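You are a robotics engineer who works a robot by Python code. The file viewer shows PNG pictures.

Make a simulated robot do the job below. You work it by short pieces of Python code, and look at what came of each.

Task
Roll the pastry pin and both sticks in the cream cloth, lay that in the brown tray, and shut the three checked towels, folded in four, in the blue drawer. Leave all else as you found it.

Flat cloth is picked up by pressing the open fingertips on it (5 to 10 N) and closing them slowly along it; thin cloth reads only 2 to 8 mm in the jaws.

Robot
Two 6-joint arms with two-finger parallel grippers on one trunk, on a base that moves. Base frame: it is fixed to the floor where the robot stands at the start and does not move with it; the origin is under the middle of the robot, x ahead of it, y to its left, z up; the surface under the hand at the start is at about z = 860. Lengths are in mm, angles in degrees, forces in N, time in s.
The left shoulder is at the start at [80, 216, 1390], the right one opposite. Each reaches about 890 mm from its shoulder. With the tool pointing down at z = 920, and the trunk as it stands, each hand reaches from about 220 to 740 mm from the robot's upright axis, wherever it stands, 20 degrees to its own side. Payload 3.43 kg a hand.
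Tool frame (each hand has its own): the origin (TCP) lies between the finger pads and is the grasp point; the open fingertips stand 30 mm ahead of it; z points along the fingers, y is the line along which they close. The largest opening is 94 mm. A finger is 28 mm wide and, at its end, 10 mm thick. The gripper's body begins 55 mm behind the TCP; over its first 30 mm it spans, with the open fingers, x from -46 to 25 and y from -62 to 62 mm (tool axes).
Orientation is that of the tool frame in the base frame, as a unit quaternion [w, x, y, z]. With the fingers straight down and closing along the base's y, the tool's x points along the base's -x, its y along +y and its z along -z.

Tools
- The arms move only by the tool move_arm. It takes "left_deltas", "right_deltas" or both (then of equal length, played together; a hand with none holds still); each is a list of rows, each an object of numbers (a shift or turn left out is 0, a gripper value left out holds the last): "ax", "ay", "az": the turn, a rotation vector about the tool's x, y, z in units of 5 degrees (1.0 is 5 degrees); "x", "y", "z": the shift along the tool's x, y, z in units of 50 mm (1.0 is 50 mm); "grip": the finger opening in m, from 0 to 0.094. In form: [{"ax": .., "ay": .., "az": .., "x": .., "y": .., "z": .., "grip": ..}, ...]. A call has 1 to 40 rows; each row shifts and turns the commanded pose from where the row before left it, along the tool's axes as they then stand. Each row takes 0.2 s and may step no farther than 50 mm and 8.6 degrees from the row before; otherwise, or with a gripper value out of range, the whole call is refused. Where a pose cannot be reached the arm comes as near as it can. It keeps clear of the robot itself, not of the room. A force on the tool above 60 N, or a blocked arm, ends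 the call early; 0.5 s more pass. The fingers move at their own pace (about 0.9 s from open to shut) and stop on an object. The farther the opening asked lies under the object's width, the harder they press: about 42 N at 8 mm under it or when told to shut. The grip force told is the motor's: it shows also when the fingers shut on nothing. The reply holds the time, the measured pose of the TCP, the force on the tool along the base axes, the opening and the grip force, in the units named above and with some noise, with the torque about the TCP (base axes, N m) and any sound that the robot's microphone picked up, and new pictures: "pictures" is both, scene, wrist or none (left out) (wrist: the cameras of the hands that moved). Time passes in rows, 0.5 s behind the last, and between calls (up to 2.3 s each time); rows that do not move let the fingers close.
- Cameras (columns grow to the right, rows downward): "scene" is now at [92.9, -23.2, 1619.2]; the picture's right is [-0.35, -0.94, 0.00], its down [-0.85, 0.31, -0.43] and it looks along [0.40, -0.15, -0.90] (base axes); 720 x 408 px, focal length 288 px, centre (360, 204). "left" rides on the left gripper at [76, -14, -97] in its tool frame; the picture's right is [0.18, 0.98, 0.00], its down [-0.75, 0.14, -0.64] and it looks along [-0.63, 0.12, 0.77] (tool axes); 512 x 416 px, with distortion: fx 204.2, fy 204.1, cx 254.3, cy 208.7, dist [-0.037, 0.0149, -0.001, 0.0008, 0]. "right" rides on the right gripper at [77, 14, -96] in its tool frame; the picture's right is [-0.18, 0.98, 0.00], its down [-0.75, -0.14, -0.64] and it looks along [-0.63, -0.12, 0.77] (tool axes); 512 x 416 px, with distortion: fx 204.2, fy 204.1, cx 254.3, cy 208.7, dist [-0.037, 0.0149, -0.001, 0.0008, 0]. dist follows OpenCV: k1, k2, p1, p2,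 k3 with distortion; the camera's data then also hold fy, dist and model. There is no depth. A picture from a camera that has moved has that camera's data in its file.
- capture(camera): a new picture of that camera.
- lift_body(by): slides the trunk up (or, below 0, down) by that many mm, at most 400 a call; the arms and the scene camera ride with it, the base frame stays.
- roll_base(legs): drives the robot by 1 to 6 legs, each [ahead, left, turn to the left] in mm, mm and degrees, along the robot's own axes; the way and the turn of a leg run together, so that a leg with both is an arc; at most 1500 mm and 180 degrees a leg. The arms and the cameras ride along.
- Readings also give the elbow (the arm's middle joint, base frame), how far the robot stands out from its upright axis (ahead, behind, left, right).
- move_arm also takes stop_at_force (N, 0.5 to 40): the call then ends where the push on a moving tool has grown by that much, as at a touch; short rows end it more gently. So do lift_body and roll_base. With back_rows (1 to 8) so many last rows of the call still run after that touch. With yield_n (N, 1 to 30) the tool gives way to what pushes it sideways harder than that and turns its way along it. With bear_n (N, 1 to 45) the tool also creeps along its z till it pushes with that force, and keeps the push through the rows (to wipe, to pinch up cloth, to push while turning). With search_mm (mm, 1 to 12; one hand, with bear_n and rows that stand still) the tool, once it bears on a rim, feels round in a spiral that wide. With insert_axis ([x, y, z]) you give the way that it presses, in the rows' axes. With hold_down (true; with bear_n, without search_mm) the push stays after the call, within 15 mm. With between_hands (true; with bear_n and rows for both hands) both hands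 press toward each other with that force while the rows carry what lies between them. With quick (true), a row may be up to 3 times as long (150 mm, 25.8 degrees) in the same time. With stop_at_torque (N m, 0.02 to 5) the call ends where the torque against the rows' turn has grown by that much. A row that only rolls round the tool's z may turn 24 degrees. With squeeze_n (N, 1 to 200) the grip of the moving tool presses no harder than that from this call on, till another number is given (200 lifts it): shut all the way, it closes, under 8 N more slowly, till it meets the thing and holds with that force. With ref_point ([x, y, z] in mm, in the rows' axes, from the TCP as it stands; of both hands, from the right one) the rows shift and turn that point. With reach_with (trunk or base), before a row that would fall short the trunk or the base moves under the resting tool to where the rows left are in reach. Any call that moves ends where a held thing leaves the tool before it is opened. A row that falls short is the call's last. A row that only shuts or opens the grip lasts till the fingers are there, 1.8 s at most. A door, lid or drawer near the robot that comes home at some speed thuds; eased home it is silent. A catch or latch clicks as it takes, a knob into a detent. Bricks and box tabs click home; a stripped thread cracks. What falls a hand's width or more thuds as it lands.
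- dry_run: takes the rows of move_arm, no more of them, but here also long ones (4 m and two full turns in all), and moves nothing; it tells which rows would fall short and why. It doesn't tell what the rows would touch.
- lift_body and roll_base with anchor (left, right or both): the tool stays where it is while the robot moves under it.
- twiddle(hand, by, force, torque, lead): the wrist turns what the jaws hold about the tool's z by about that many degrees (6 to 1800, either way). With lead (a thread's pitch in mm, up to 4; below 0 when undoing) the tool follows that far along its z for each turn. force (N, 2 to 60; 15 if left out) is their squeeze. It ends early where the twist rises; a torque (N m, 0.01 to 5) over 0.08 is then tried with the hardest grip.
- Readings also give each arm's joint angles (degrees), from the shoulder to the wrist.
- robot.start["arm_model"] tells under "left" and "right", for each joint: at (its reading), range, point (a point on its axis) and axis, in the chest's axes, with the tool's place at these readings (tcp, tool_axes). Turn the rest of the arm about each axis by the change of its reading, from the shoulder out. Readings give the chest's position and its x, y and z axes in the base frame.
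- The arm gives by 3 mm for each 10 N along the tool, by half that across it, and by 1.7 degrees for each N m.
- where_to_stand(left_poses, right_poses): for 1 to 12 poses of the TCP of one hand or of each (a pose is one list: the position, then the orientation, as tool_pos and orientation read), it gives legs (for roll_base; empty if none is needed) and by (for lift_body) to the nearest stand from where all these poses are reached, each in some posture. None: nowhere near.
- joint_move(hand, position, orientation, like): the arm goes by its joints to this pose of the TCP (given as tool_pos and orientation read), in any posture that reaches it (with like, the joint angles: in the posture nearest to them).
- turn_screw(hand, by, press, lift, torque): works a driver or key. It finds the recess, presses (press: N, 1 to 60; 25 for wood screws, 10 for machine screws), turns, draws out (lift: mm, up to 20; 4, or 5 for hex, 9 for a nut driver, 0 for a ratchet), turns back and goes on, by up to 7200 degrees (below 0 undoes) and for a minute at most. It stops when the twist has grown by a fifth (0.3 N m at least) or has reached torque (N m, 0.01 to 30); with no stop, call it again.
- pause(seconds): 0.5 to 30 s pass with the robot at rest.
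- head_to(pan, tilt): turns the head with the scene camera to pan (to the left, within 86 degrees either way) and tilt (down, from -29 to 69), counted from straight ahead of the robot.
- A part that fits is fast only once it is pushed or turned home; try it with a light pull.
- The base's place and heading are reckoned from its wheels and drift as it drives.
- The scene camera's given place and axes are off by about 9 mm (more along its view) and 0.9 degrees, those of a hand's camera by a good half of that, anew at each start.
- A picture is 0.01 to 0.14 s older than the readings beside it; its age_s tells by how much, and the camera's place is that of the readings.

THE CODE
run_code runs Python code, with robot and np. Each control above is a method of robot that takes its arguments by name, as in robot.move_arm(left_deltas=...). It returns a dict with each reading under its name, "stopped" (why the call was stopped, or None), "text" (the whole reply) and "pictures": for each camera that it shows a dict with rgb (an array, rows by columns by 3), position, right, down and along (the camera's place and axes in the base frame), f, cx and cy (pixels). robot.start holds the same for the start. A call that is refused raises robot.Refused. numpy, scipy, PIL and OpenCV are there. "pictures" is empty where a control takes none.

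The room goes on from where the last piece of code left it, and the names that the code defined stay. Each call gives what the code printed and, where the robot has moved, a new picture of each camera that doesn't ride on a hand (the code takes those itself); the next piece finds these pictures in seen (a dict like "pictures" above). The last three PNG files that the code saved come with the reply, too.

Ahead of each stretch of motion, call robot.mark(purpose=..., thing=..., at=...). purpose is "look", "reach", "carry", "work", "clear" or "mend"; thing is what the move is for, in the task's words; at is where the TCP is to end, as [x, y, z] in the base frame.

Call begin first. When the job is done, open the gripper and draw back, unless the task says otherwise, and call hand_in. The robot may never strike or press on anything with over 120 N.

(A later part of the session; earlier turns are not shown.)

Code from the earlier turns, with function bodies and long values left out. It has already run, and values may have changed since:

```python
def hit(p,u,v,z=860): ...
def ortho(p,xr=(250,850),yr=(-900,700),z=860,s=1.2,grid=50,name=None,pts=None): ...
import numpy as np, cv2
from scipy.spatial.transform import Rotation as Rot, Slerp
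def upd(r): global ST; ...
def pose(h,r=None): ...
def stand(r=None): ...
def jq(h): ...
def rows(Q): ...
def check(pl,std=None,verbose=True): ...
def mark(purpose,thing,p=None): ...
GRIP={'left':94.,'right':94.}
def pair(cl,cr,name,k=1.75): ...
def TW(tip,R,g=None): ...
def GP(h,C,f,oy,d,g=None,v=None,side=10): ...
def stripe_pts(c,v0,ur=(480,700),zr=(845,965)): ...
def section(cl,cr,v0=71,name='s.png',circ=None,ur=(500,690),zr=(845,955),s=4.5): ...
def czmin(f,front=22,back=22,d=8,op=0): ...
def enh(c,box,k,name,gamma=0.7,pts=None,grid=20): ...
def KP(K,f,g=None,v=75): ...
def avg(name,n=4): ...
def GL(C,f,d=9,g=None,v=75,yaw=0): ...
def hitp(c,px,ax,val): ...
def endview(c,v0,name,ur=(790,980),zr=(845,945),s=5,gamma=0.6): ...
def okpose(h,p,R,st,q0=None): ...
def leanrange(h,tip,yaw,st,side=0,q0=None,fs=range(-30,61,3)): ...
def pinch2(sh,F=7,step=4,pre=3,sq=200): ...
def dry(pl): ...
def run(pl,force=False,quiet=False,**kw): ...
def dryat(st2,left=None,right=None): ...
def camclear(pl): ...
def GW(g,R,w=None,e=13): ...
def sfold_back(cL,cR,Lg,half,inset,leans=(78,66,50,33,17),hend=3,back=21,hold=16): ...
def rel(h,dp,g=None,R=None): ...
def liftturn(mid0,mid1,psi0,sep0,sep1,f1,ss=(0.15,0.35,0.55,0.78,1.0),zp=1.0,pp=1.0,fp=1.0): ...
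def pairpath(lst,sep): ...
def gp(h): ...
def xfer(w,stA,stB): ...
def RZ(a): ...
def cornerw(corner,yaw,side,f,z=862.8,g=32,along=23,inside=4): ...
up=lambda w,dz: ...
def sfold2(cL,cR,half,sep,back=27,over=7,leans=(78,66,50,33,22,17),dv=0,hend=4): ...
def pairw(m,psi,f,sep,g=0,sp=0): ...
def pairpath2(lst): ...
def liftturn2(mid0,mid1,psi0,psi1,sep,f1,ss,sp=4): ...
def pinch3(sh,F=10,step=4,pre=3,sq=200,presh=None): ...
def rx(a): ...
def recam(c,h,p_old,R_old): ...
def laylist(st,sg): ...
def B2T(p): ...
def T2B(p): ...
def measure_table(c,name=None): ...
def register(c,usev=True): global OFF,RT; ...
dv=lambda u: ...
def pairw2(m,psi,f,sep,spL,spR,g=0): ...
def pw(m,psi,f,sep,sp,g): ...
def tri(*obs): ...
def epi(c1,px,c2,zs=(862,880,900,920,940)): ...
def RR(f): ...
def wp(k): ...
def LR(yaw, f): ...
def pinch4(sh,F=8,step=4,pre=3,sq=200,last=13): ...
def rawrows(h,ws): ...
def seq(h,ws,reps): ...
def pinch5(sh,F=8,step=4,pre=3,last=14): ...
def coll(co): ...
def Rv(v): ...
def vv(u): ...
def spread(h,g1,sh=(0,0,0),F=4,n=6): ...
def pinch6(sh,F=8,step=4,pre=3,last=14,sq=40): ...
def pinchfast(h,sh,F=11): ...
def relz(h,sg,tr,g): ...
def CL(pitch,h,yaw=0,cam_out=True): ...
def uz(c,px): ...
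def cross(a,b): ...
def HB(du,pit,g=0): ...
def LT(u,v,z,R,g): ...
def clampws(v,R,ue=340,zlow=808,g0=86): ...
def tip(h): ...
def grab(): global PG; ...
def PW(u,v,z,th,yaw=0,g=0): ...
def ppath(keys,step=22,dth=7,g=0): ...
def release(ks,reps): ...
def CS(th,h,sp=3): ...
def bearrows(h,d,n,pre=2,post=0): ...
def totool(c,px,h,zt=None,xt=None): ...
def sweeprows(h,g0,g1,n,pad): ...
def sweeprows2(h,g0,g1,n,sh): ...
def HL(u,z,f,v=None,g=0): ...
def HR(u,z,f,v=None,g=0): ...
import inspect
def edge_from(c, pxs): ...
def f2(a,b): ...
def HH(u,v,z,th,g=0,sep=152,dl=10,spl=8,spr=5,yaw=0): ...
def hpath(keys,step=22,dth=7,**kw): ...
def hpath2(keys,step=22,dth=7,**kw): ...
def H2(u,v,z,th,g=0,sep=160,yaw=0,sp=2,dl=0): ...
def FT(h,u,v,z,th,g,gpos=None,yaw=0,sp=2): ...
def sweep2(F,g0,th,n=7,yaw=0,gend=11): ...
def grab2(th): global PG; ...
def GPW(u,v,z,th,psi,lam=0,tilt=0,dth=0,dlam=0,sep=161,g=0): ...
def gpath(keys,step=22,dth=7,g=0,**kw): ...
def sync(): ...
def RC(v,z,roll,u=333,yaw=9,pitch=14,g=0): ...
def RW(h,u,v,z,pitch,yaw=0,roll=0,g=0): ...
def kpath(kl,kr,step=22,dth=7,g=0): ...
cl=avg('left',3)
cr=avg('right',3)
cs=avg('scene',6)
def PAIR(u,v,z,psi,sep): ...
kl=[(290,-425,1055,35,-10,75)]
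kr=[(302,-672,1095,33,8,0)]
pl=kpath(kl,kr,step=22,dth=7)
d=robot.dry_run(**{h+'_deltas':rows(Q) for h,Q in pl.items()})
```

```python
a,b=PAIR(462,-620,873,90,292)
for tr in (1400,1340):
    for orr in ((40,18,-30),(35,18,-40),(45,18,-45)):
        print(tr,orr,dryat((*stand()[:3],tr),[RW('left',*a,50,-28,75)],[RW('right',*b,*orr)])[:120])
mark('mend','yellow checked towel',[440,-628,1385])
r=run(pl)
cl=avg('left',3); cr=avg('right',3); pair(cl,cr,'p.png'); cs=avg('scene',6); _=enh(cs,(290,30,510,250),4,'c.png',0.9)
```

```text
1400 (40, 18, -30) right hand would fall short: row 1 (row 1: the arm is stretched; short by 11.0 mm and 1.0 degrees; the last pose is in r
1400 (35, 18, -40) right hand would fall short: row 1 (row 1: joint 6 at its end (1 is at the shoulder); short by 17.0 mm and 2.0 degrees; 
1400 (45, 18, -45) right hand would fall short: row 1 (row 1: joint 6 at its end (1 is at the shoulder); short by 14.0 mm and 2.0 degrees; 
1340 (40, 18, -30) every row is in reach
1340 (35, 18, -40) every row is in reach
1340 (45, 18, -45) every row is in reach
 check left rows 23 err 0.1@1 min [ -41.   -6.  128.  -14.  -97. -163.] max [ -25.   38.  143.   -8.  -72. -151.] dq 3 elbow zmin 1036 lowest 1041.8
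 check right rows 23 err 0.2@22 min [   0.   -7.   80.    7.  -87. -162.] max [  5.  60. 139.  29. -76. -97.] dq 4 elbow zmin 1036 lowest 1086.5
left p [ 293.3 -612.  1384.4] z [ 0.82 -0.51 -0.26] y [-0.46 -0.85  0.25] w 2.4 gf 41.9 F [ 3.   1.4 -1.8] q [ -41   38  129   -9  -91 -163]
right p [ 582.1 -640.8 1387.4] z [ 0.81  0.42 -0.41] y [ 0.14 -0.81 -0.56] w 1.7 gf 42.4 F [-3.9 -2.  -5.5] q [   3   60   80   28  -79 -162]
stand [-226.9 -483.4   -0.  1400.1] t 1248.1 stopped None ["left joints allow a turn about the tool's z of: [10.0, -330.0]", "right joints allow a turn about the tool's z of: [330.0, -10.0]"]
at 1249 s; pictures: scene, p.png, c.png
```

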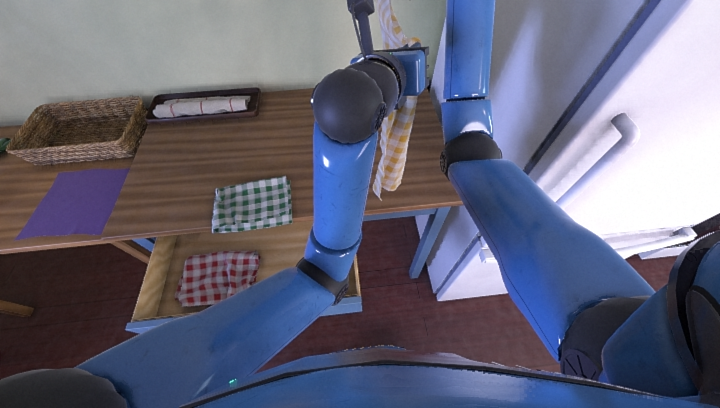

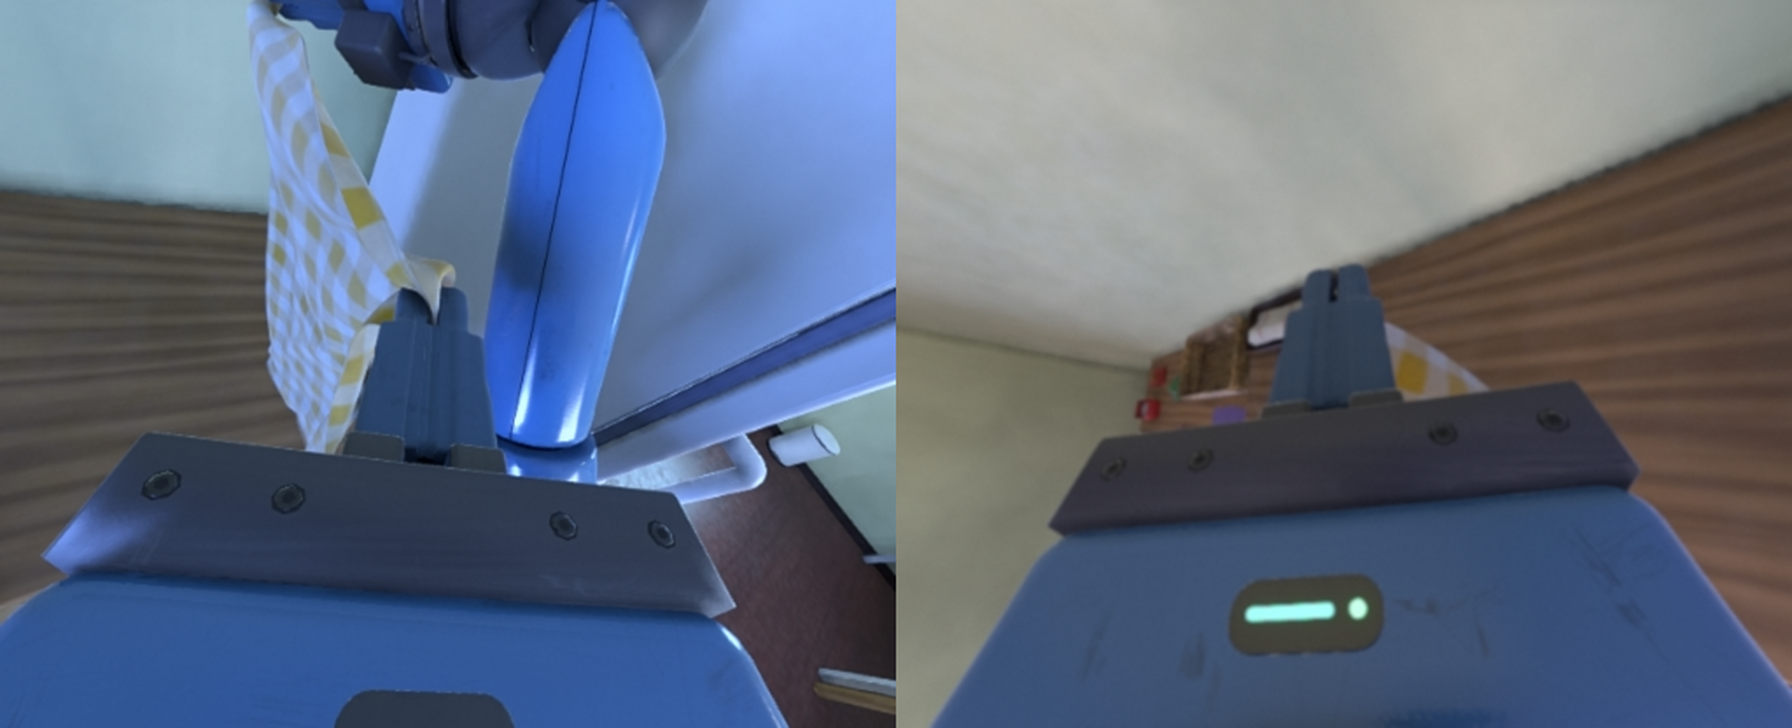

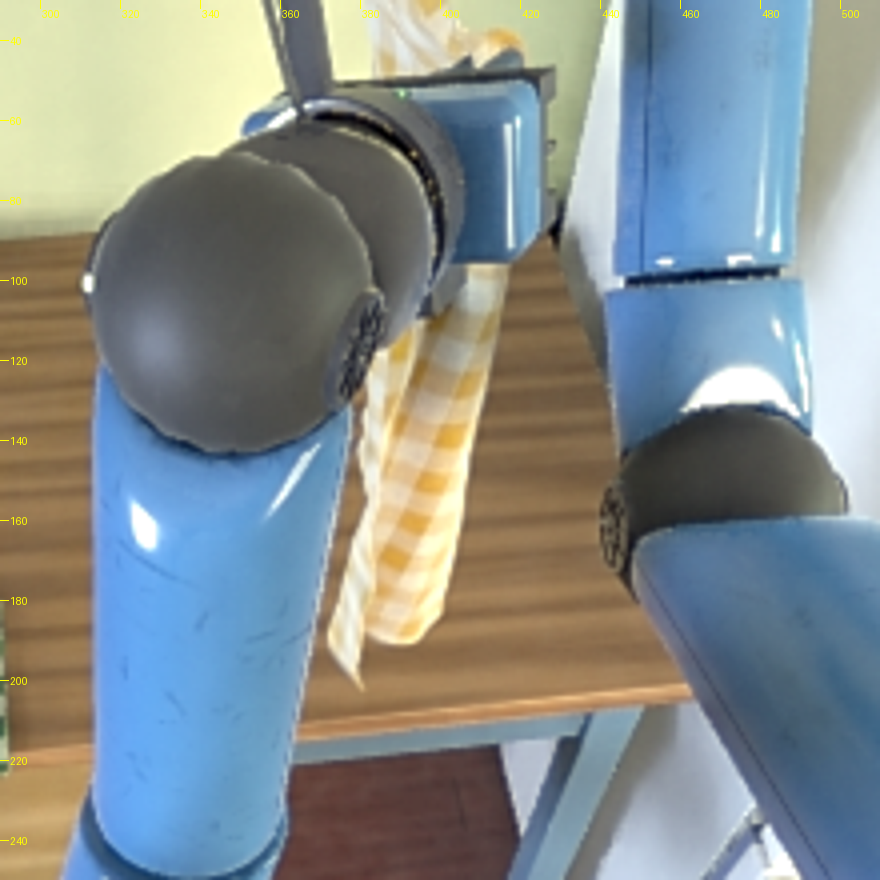

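```python
cs=avg('scene',8); cl=avg('left',6)
for z in (880,900,915):
    print(z,[hit(cs,*p,z).round().tolist() for p in ((380.5,202),(372,189),(382,188),(392,191),(400,184))], [hit(cl,*p,z).round().tolist() for p in ((153,205),(160,228),(170,243),(176,257))])
_=enh(cl,(120,0,290,270),3.5,'a.png',0.9); _=enh(cs,(355,120,425,210),10,'c.png',0.9,grid=10)
```

```text
880 [[353.0, -598.0, 880.0], [406.0, -579.0, 880.0], [406.0, -611.0, 880.0], [390.0, -641.0, 880.0], [414.0, -672.0, 880.0]] [[597.0, -643.0, 880.0], [516.0, -647.0, 880.0], [464.0, -663.0, 880.0], [419.0, -669.0, 880.0]]
900 [[341.0, -595.0, 900.0], [392.0, -576.0, 900.0], [392.0, -608.0, 900.0], [377.0, -637.0, 900.0], [400.0, -667.0, 900.0]] [[585.0, -640.0, 900.0], [507.0, -644.0, 900.0], [457.0, -659.0, 900.0], [413.0, -665.0, 900.0]]
915 [[331.0, -593.0, 915.0], [382.0, -575.0, 915.0], [381.0, -606.0, 915.0], [366.0, -634.0, 915.0], [389.0, -663.0, 915.0]] [[576.0, -638.0, 915.0], [501.0, -641.0, 915.0], [451.0, -657.0, 915.0], [409.0, -662.0, 915.0]]
at 1251 s; pictures: a.png, c.png
```

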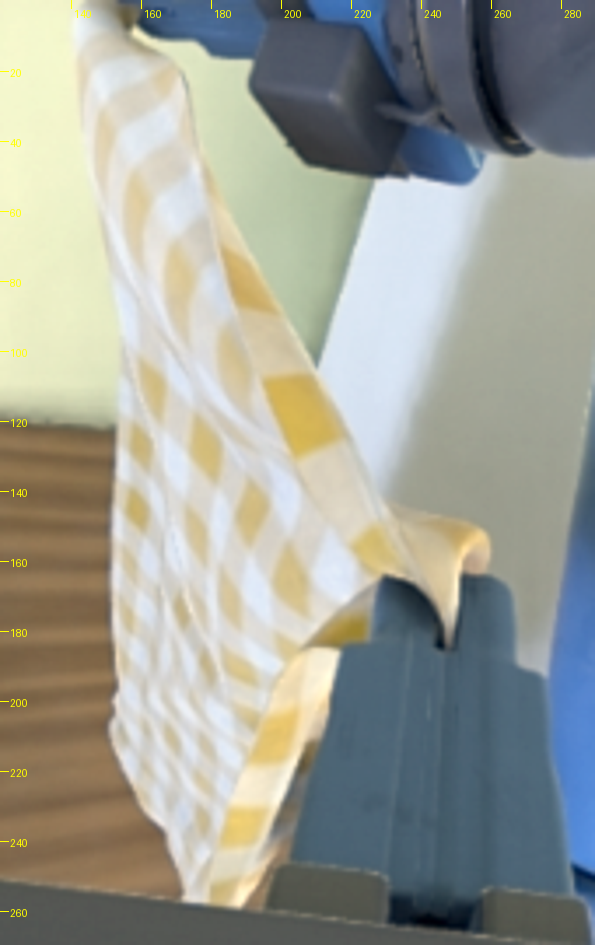

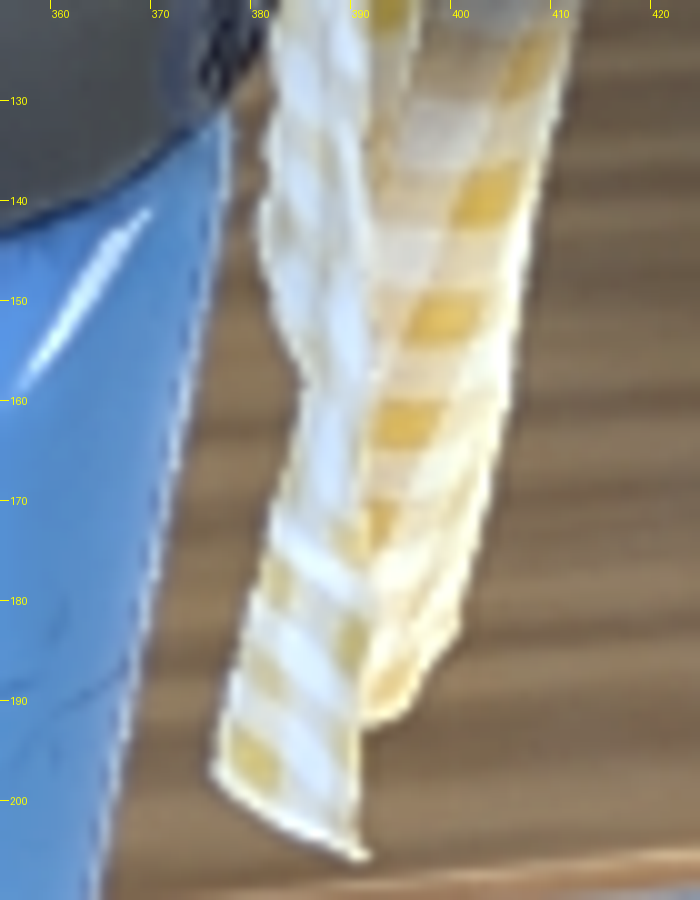

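```python
for tr,keys in ((1400,[(-378,1375,(15,-2,75),(24,32,-45))]),(1375,[(-378,1350,(15,-2,75),(24,32,-45)),(-440,1305,(20,-8,75),(26,30,-45)),(-540,1205,(28,-22,75),(30,26,-45)),(-632,1105,(38,-32,75),(33,22,-45))]),(1310,[(-632,1105,(38,-32,75),(33,22,-45)),(-520,985,(45,-18,75),(38,25,-45)),(-405,873,(52,-6,75),(40,28,-45))])):
    for (v,z,ol,orr) in keys:
        a,b=PAIR(458,v,z,90,294)
        print(tr,v,z,dryat((*stand()[:3],tr),[RW('left',*a,*ol)],[RW('right',*b,*orr)])[:260])
```

```text
1400 -378 1375 left hand would fall short: row 1 (row 1: joint 3 at its end (1 is at the shoulder); short by 43.0 mm and 5.0 degrees; no clear posture reaches the last pose from here; it does with the base 0.0 mm ahead and 100.0 to the left; it does with the tool turned by [
1375 -378 1350 left hand would fall short: row 1 (row 1: joint 3 at its end (1 is at the shoulder); short by 43.0 mm and 5.0 degrees; no clear posture reaches the last pose from here; it does with the base 0.0 mm ahead and 100.0 to the left; it does with the tool turned by [
1375 -440 1305 every row is in reach
1375 -540 1205 every row is in reach
1375 -632 1105 every row is in reach
1310 -632 1105 every row is in reach
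1310 -520 985 every row is in reach
1310 -405 873 right hand would fall short: row 1 (row 1: the arm is stretched; short by 12.0 mm and 0.0 degrees; the last pose is in reach with the trunk moved by -50.0 mm; with reach_with the robot looks for a place from which the rows are in reach)
at 1251 s; pictures: scene
```

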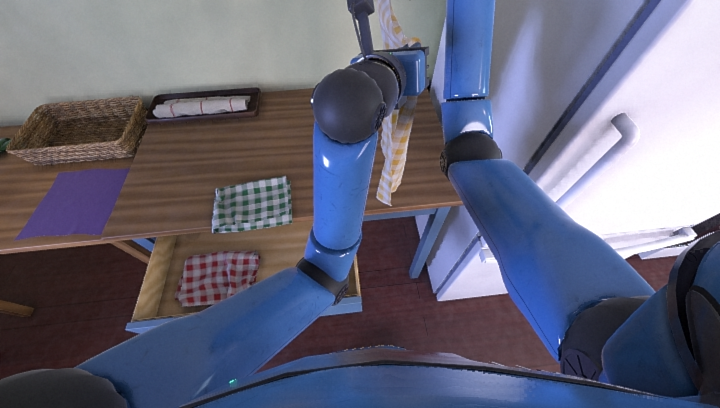

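```python
for tr,keys in ((1400,[(-410,1365,(24,-5,75),(24,32,-45)),(-420,1365,(28,-2,78),(24,32,-45)),(-430,1365,(20,-6,78),(24,32,-45)),(-440,1335,(26,-5,78),(24,32,-45)),(-665,1105,(38,-34,75),(33,20,-45))]),(1290,[(-665,1105,(38,-34,75),(33,20,-45)),(-550,985,(45,-20,75),(38,25,-45)),(-435,873,(52,-8,75),(40,26,-45))]),(1320,[(-435,873,(52,-8,75),(40,26,-45))])):
    for (v,z,ol,orr) in keys:
        a,b=PAIR(456,v,z,90,294)
        print(tr,v,z,ol,dryat((*stand()[:3],tr),[RW('left',*a,*ol)],[RW('right',*b,*orr)])[:160])
```

```text
1400 -410 1365 (24, -5, 75) left hand would fall short: row 1 (row 1: joint 5 at its end (1 is at the shoulder); short by 18.0 mm and 3.0 degrees; the last pose is in reach with the trunk 
1400 -420 1365 (28, -2, 78) left hand would fall short: row 1 (row 1: joint 5 at its end (1 is at the shoulder); short by 45.0 mm and 7.0 degrees; the last pose is in reach with the trunk 
1400 -430 1365 (20, -6, 78) every row is in reach
1400 -440 1335 (26, -5, 78) every row is in reach
1400 -665 1105 (38, -34, 75) every row is in reach
1290 -665 1105 (38, -34, 75) every row is in reach
1290 -550 985 (45, -20, 75) every row is in reach
1290 -435 873 (52, -8, 75) every row is in reach
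1320 -435 873 (52, -8, 75) every row is in reach
at 1251 s; pictures: scene
```

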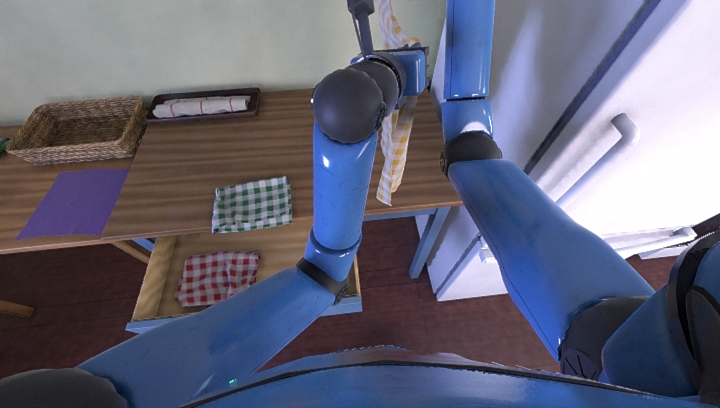

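```python
def KP(keys,sep=294,u=456):
    kl=[];kr=[]
    for k in keys:
        v,z,ol,orr=k[:4]; a,b=PAIR(k[4] if len(k)>4 else u,v,z,90,k[5] if len(k)>5 else sep); kl.append((*a,*ol)); kr.append((*b,*orr))
    return kl,kr
mark('mend','yellow checked towel',[435,-430,1370])
kl,kr=KP([(-628,1375,(15,-32,75),(24,28,-52),462,290),(-520,1368,(18,-18,76),(24,30,-48),460,293),(-430,1358,(20,-6,78),(24,32,-45),458,296)])
pl=kpath(kl,kr,step=13,dth=4); print(len(pl['left']))
r=run(pl)
upd(robot.pause(seconds=1.0))
cl=avg('left',3); cr=avg('right',2); pair(cl,cr,'p.png'); cs=avg('scene',4); _=enh(cs,(230,30,450,250),4,'c.png',0.9)
```

```text
19
 check left rows 18 err 0.2@9 min [ -41.   34.  129.  -24. -109. -168.] max [ -30.   38.  145.   -9.  -91. -163.] dq 1 elbow zmin 1121 lowest 1332.7
 check right rows 18 err 0.2@16 min [ -15.   60.   72.   16.  -79. -161.] max [   3.   62.   80.   28.  -69. -148.] dq 1 elbow zmin 1250 lowest 1322.8
left p [ 283.1 -427.  1368. ] z [ 0.93 -0.11 -0.34] y [-0.04 -0.98  0.2 ] w 2.4 gf 42.0 F [ 8.6  1.6 -2.4] q [ -30   34  145  -24 -110 -168]
right p [ 581.4 -443.6 1370.6] z [ 0.77  0.49 -0.41] y [ 0.14 -0.75 -0.64] w 1.7 gf 42.1 F [-7.5 -1.3 -3.8] q [ -15   62   72   17  -70 -149]
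stand [-226.9 -482.9   -0.  1400.1] t 1255.0 stopped None ["left joints allow a turn about the tool's z of: [0.0, -340.0]", "right joints allow a turn about the tool's z of: [320.0, -20.0]"]
at 1257 s; pictures: scene, p.png, c.png
```

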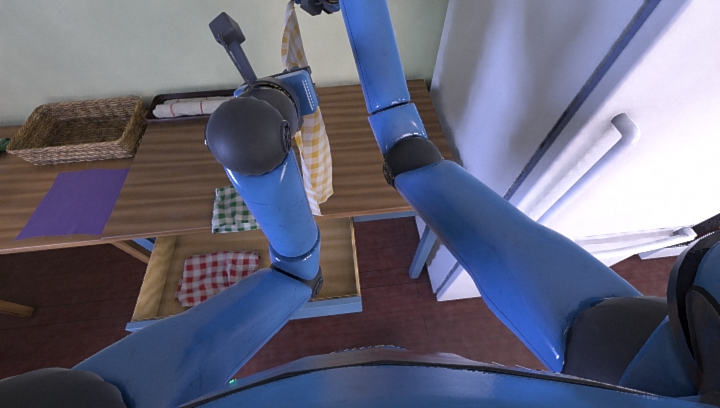

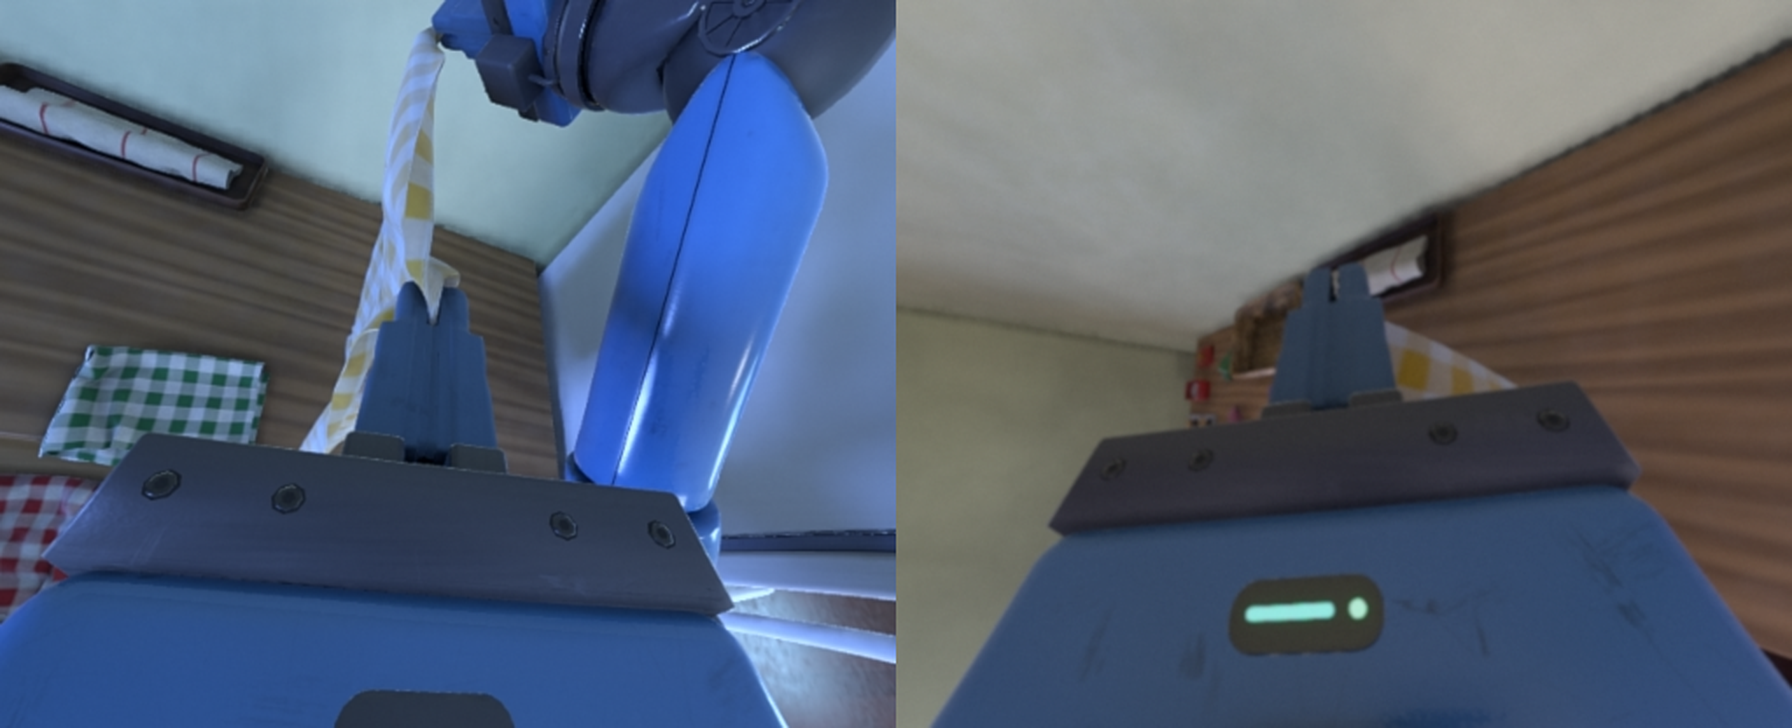

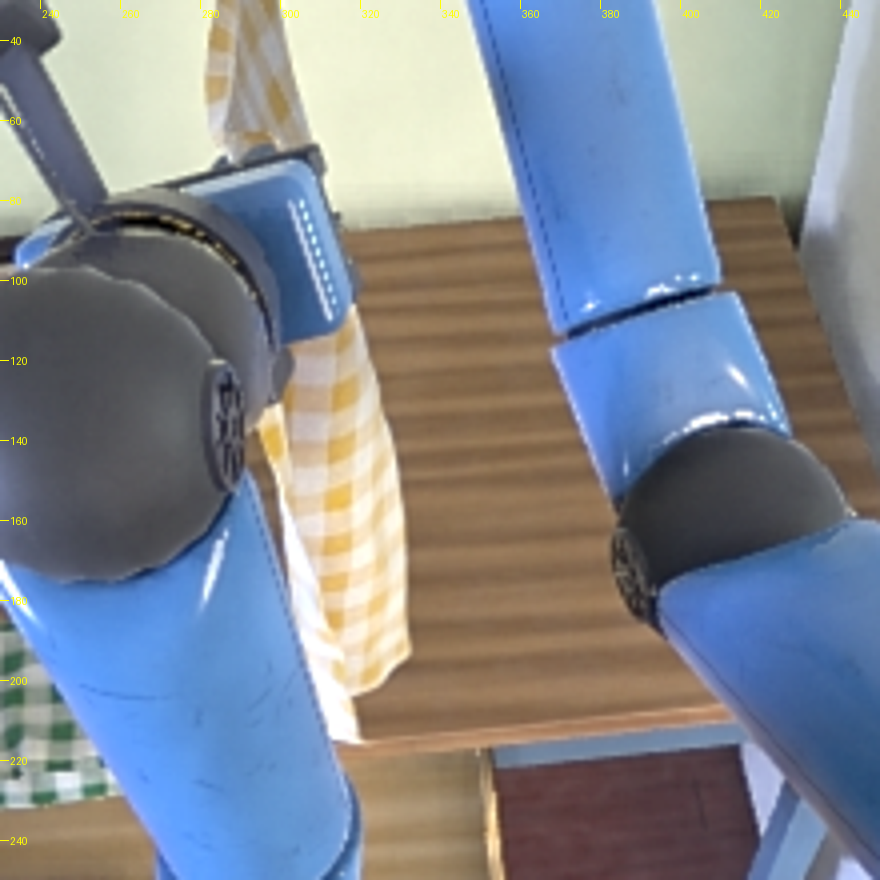

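```python
mark('mend','yellow checked towel',[425,-672,1130])
kl,kr=KP([(-430,1358,(20,-6,78),(24,32,-45),458,296),(-447,1339,(21,-7,77),(24,31,-45),453,289),(-474,1316,(23,-10,76),(25,30,-45),449,288),(-525,1272,(26,-17,75),(27,27,-45),447,288),(-597,1200,(32,-26,75),(30,23,-45),447,288),(-672,1118,(38,-35,75),(33,20,-45),447,288)])
pl=kpath(kl,kr,step=16,dth=4); print(len(pl['left']))
r=run(pl)
cl=avg('left',3); cr=avg('right',2); pair(cl,cr,'p.png'); cs=avg('scene',8)
_=ortho(cs,(260,680),(-740,-300),z=862,s=2.4,grid=20,name='a.png')
_=ortho(cl,(260,680),(-740,-300),z=862,s=2.4,grid=20,name='b.png')
```

```text
25
 check left rows 24 err 0.1@23 min [ -45.   20.  112.  -25. -109. -167.] max [ -30.   34.  145.   -8.  -81. -157.] dq 2 elbow zmin 1074 lowest 1106.1
 check right rows 24 err 0.2@21 min [ -15.   38.   72.   16.  -72. -159.] max [   4.   62.   84.   23.  -64. -148.] dq 2 elbow zmin 1139 lowest 1100.2
left p [ 282.8 -657.3 1135.5] z [ 0.65 -0.45 -0.62] y [-0.41 -0.89  0.21] w 2.4 gf 42.1 F [ 2.7  1.8 -2.5] q [ -45   21  112   -8  -81 -157]
right p [ 566.8 -680.1 1132.5] z [ 0.79  0.28 -0.55] y [-0.13 -0.79 -0.6 ] w 1.7 gf 42.2 F [-1.2  0.2 -5.1] q [   4   38   78   22  -64 -158]
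stand [-227.1 -483.2   -0.  1400.1] t 1262.2 stopped None ["left joints allow a turn about the tool's z of: [10.0, -210.0]", "right joints allow a turn about the tool's z of: [330.0, -10.0]"]
at 1263 s; pictures: scene, p.png, a.png, b.png
```

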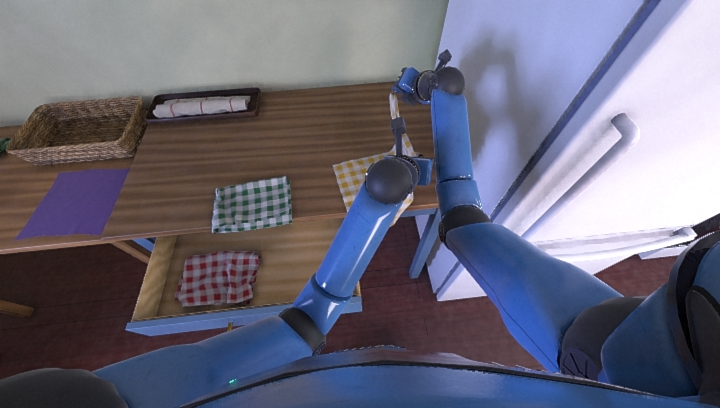

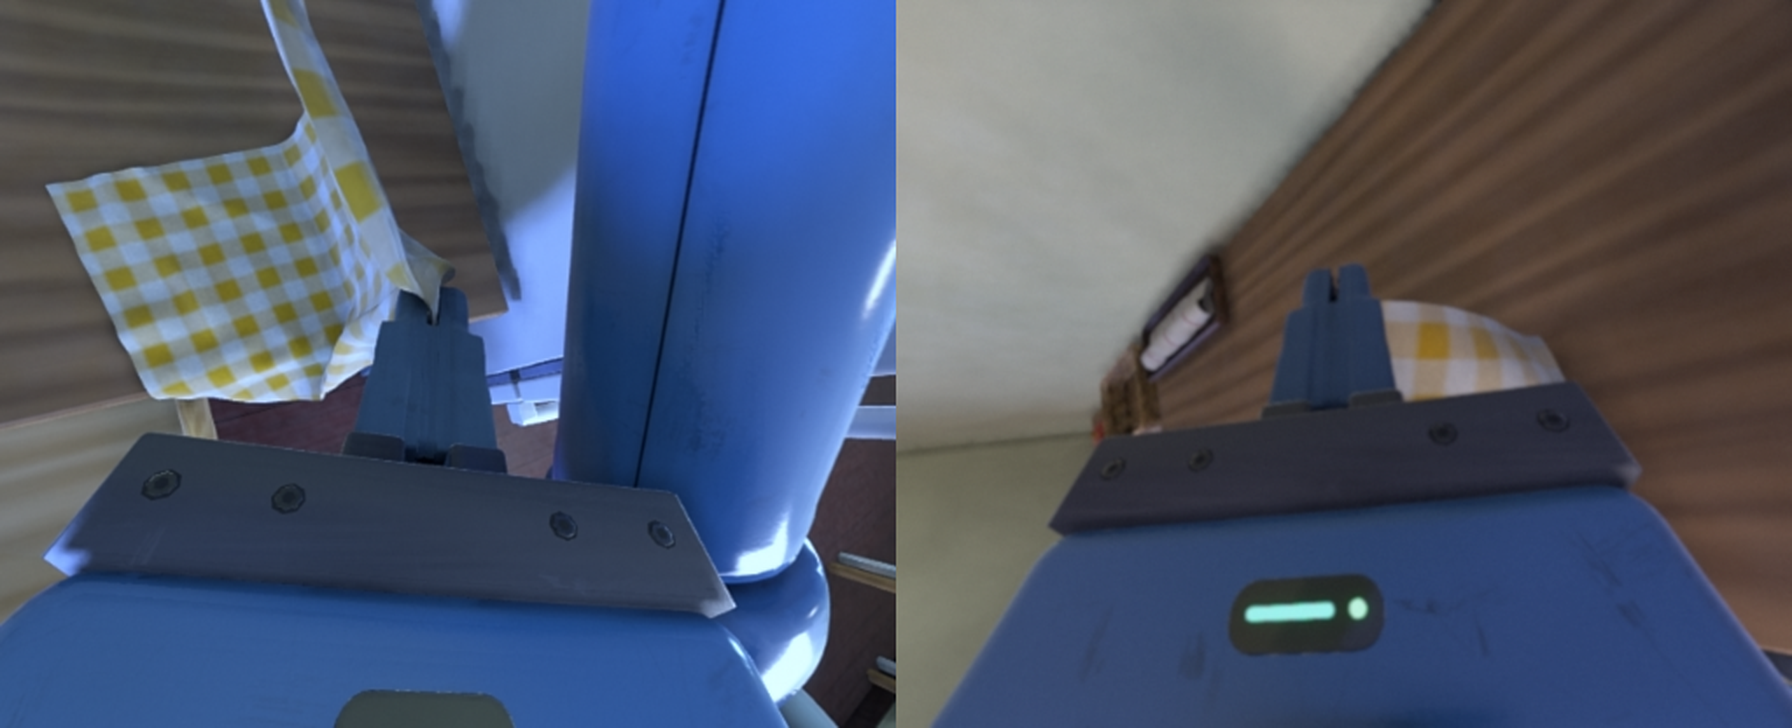

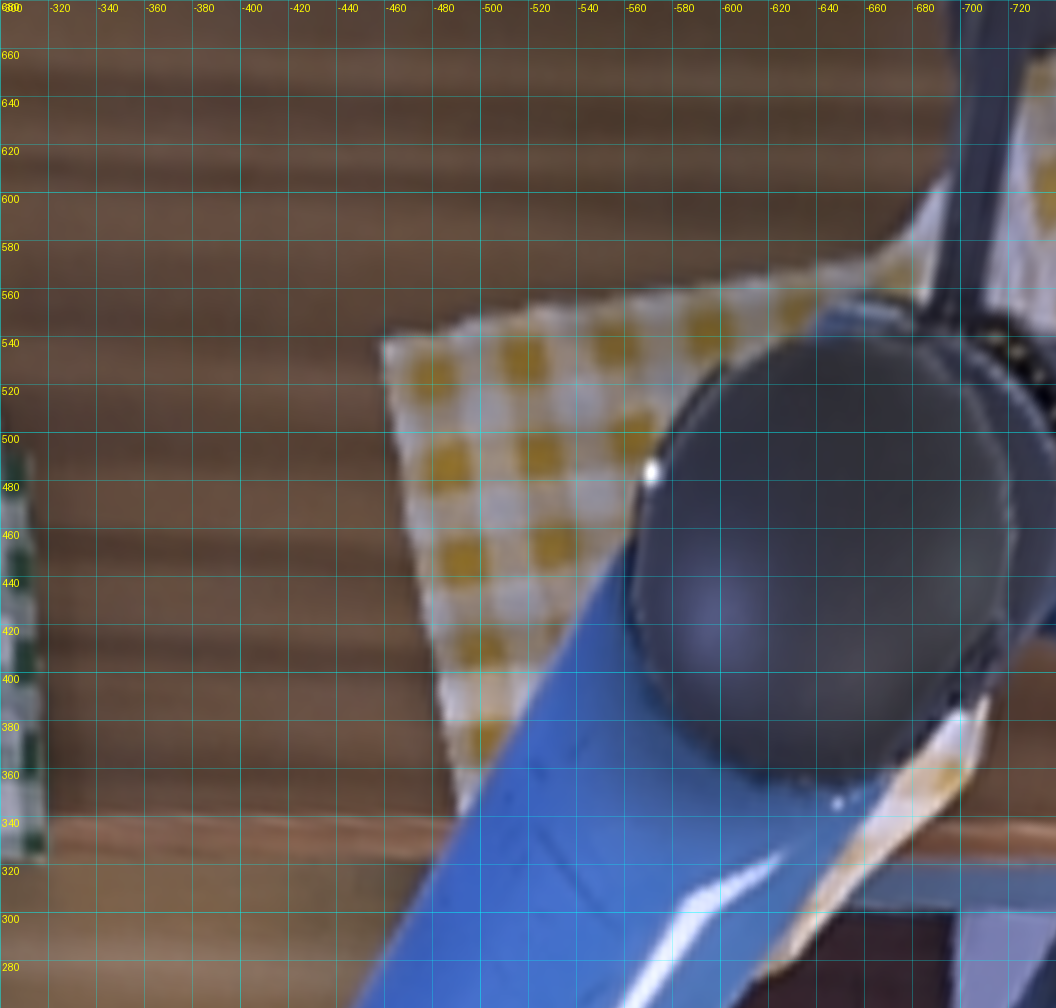

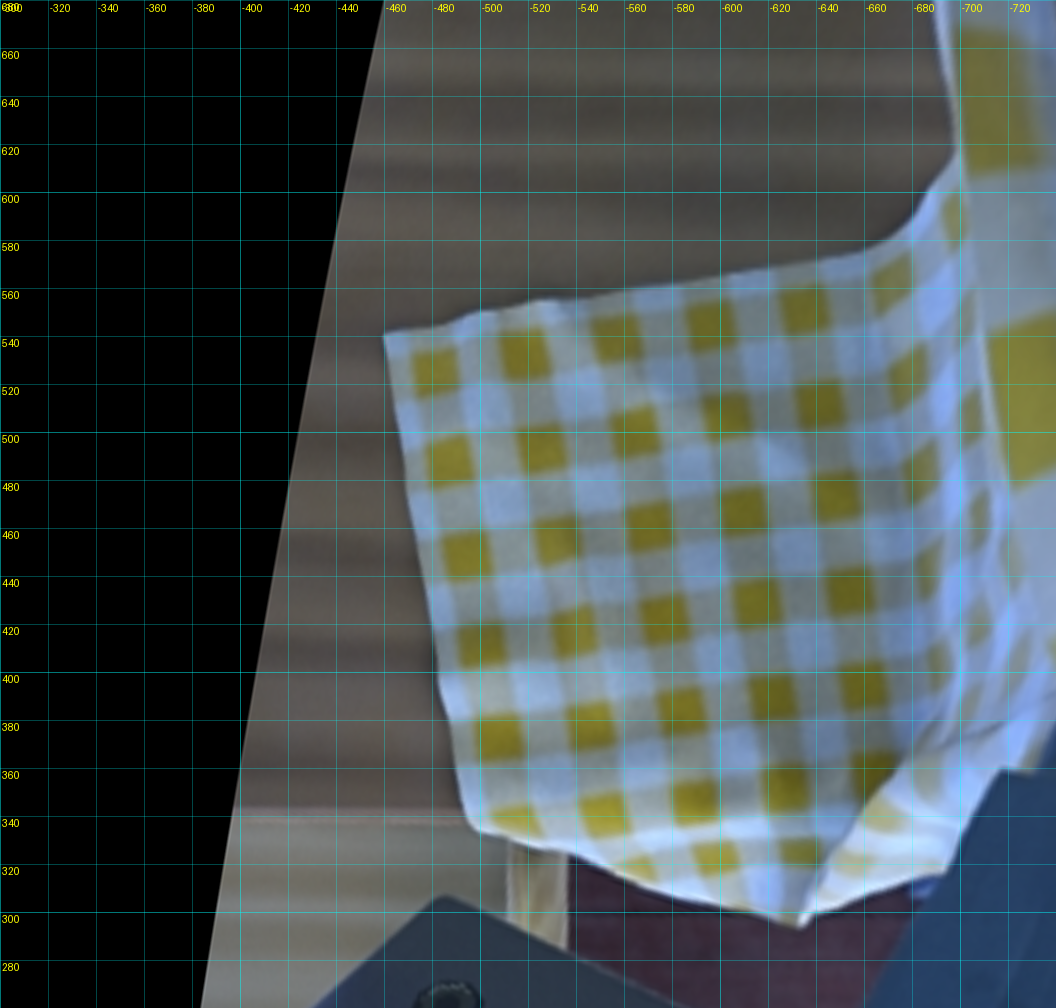

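```python
mark('mend','yellow checked towel',[480,-405,1375])
kl,kr=KP([(-672,1118,(38,-35,75),(33,20,-45),447,288),(-600,1210,(32,-26,75),(30,23,-45),468,288),(-520,1305,(26,-15,75),(27,27,-45),492,288),(-455,1372,(22,-7,76),(24,31,-45),503,288),(-405,1368,(21,-3,77),(24,32,-45),504,289)])
pl=kpath(kl,kr,step=18,dth=4); print(len(pl['left']))
r=run(pl)
upd(robot.pause(seconds=1.5))
cl=avg('left',2); cr=avg('right',1); cs=avg('scene',2); pair(cl,cr,'p.png'); _=enh(cs,(230,30,450,250),4,'c.png',0.9)
```

```text
25
 check left rows 24 err 0.2@23 min [ -45.   21.  112.  -21. -107. -165.] max [ -24.   40.  137.   -8.  -81. -157.] dq 2 elbow zmin 1074 lowest 1105.0
 check right rows 24 err 0.1@2 min [ -16.   38.   53.   17.  -68. -159.] max [   4.   71.   79.   22.  -60. -150.] dq 2 elbow zmin 1138 lowest 1098.6
left p [ 332.  -403.8 1380.1] z [ 0.93 -0.05 -0.36] y [ 0.03 -0.98  0.21] w 2.4 gf 41.8 F [ 2.  -1.3 -1.4] q [ -24   39  137  -20 -107 -166]
right p [ 623.3 -418.  1380.1] z [ 0.78  0.48 -0.41] y [ 0.13 -0.76 -0.64] w 1.7 gf 41.9 F [-3.4 -1.6 -4.1] q [ -17   71   54   16  -60 -150]
stand [-226.9 -482.9   -0.  1400.1] t 1267.8 stopped None ["left joints allow a turn about the tool's z of: [0.0, -330.0]", "right joints allow a turn about the tool's z of: [320.0, -20.0]"]
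at 1270 s; pictures: scene, p.png, c.png
```

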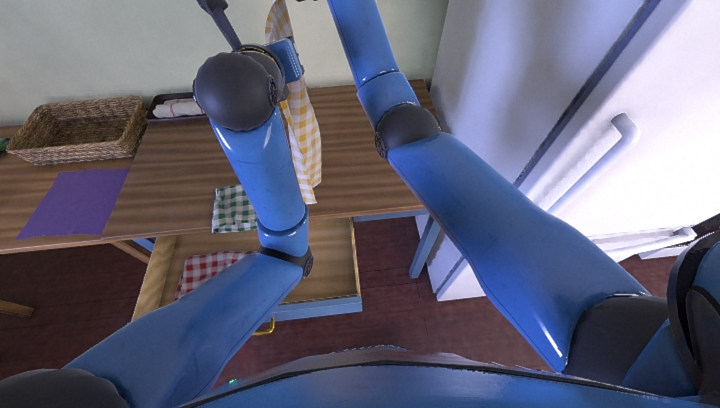

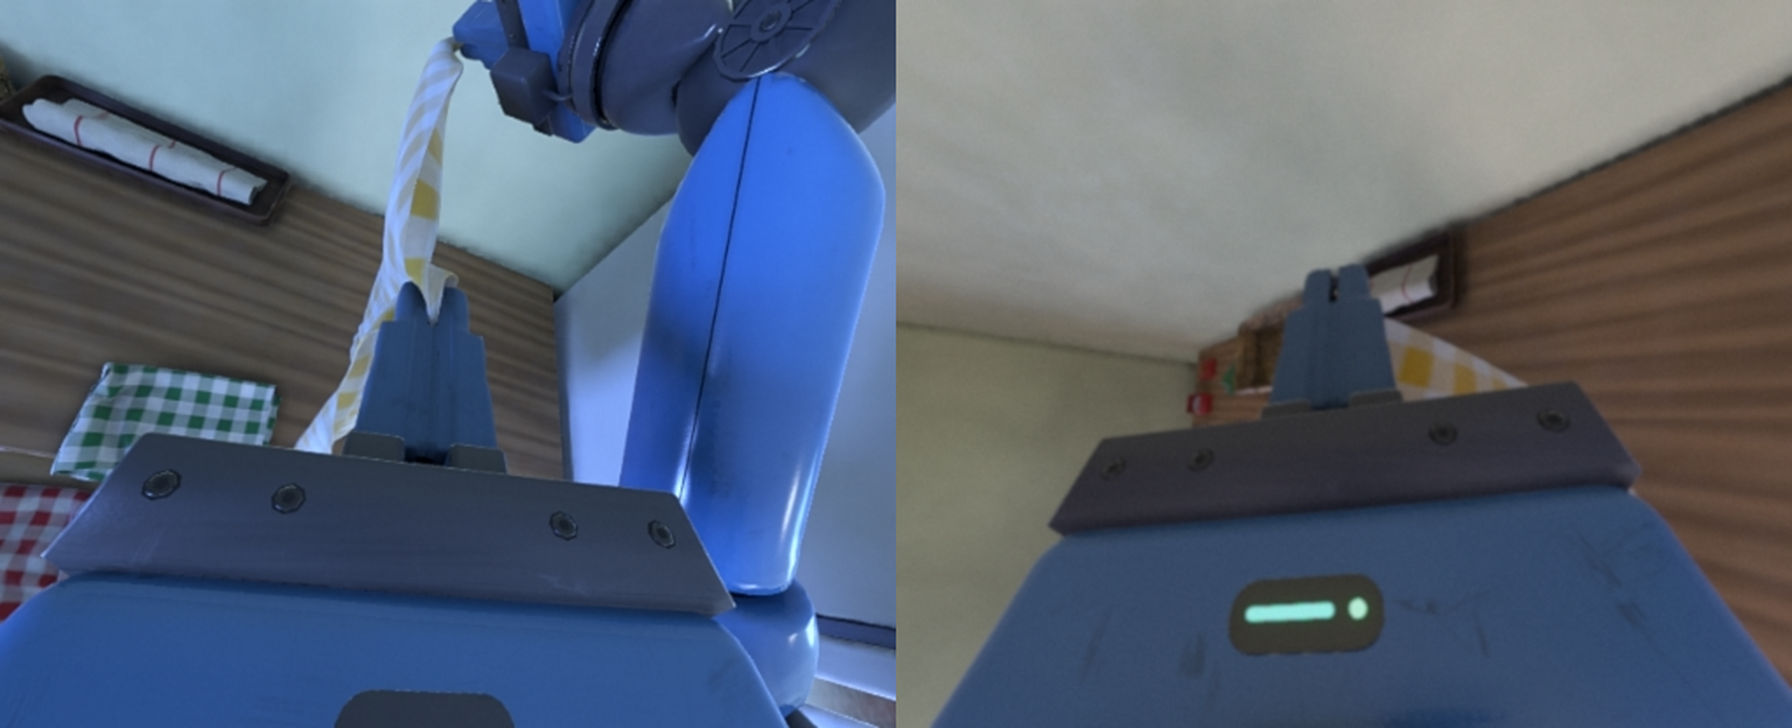

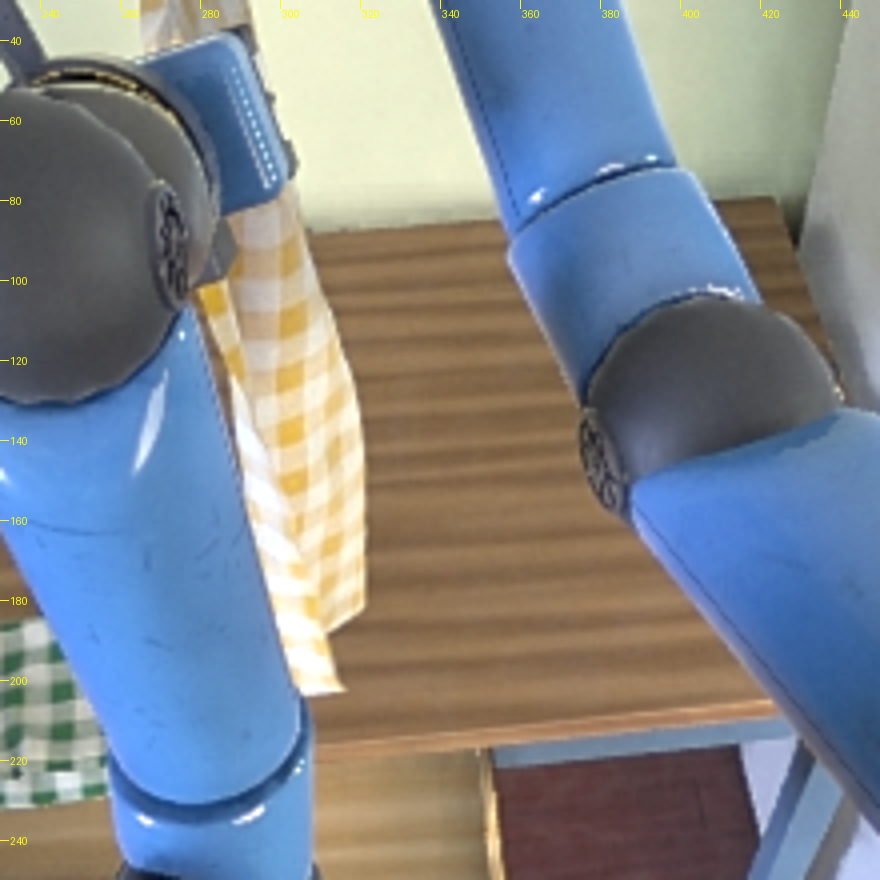

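```python
mark('mend','yellow checked towel',[478,-650,1130])
kl,kr=KP([(-405,1368,(21,-3,77),(24,32,-45),504,289),(-424,1341,(22,-5,77),(24,31,-45),504,288),(-452,1316,(23,-8,76),(25,30,-45),503,288),(-503,1272,(26,-15,75),(27,27,-45),502,288),(-575,1200,(32,-23,75),(30,23,-43),501,288),(-650,1118,(38,-31,75),(33,20,-42),500,288)])
pl=kpath(kl,kr,step=16,dth=4); print(len(pl['left']))
r=run(pl)
cl=avg('left',3); cr=avg('right',2); pair(cl,cr,'p.png'); cs=avg('scene',8)
_=ortho(cs,(260,700),(-740,-300),z=862,s=2.2,grid=20,name='a.png')
_=ortho(cl,(260,700),(-740,-300),z=862,s=2.2,grid=20,name='b.png')
```

```text
25
 check left rows 24 err 0.1@23 min [ -40.   24.  106.  -20. -107. -165.] max [ -24.   39.  137.   -7.  -79. -158.] dq 2 elbow zmin 1084 lowest 1106.1
 check right rows 24 err 0.2@21 min [ -17.   48.   53.   16.  -62. -158.] max [   2.   71.   66.   22.  -55. -150.] dq 2 elbow zmin 1184 lowest 1099.8
left p [ 337.2 -637.2 1135.3] z [ 0.68 -0.4  -0.62] y [-0.36 -0.91  0.2 ] w 2.4 gf 42.3 F [2.8 1.  0.5] q [ -40   24  106   -7  -78 -158]
right p [ 622.4 -658.  1132.8] z [ 0.79  0.29 -0.54] y [-0.14 -0.76 -0.63] w 1.7 gf 42.4 F [ 0.3  1.3 -4.6] q [   2   48   59   23  -54 -158]
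stand [-227.  -483.1   -0.  1400.1] t 1275.0 stopped None ["left joints allow a turn about the tool's z of: [10.0, -210.0]", "right joints allow a turn about the tool's z of: [330.0, -10.0]"]
at 1276 s; pictures: scene, p.png, a.png, b.png
```

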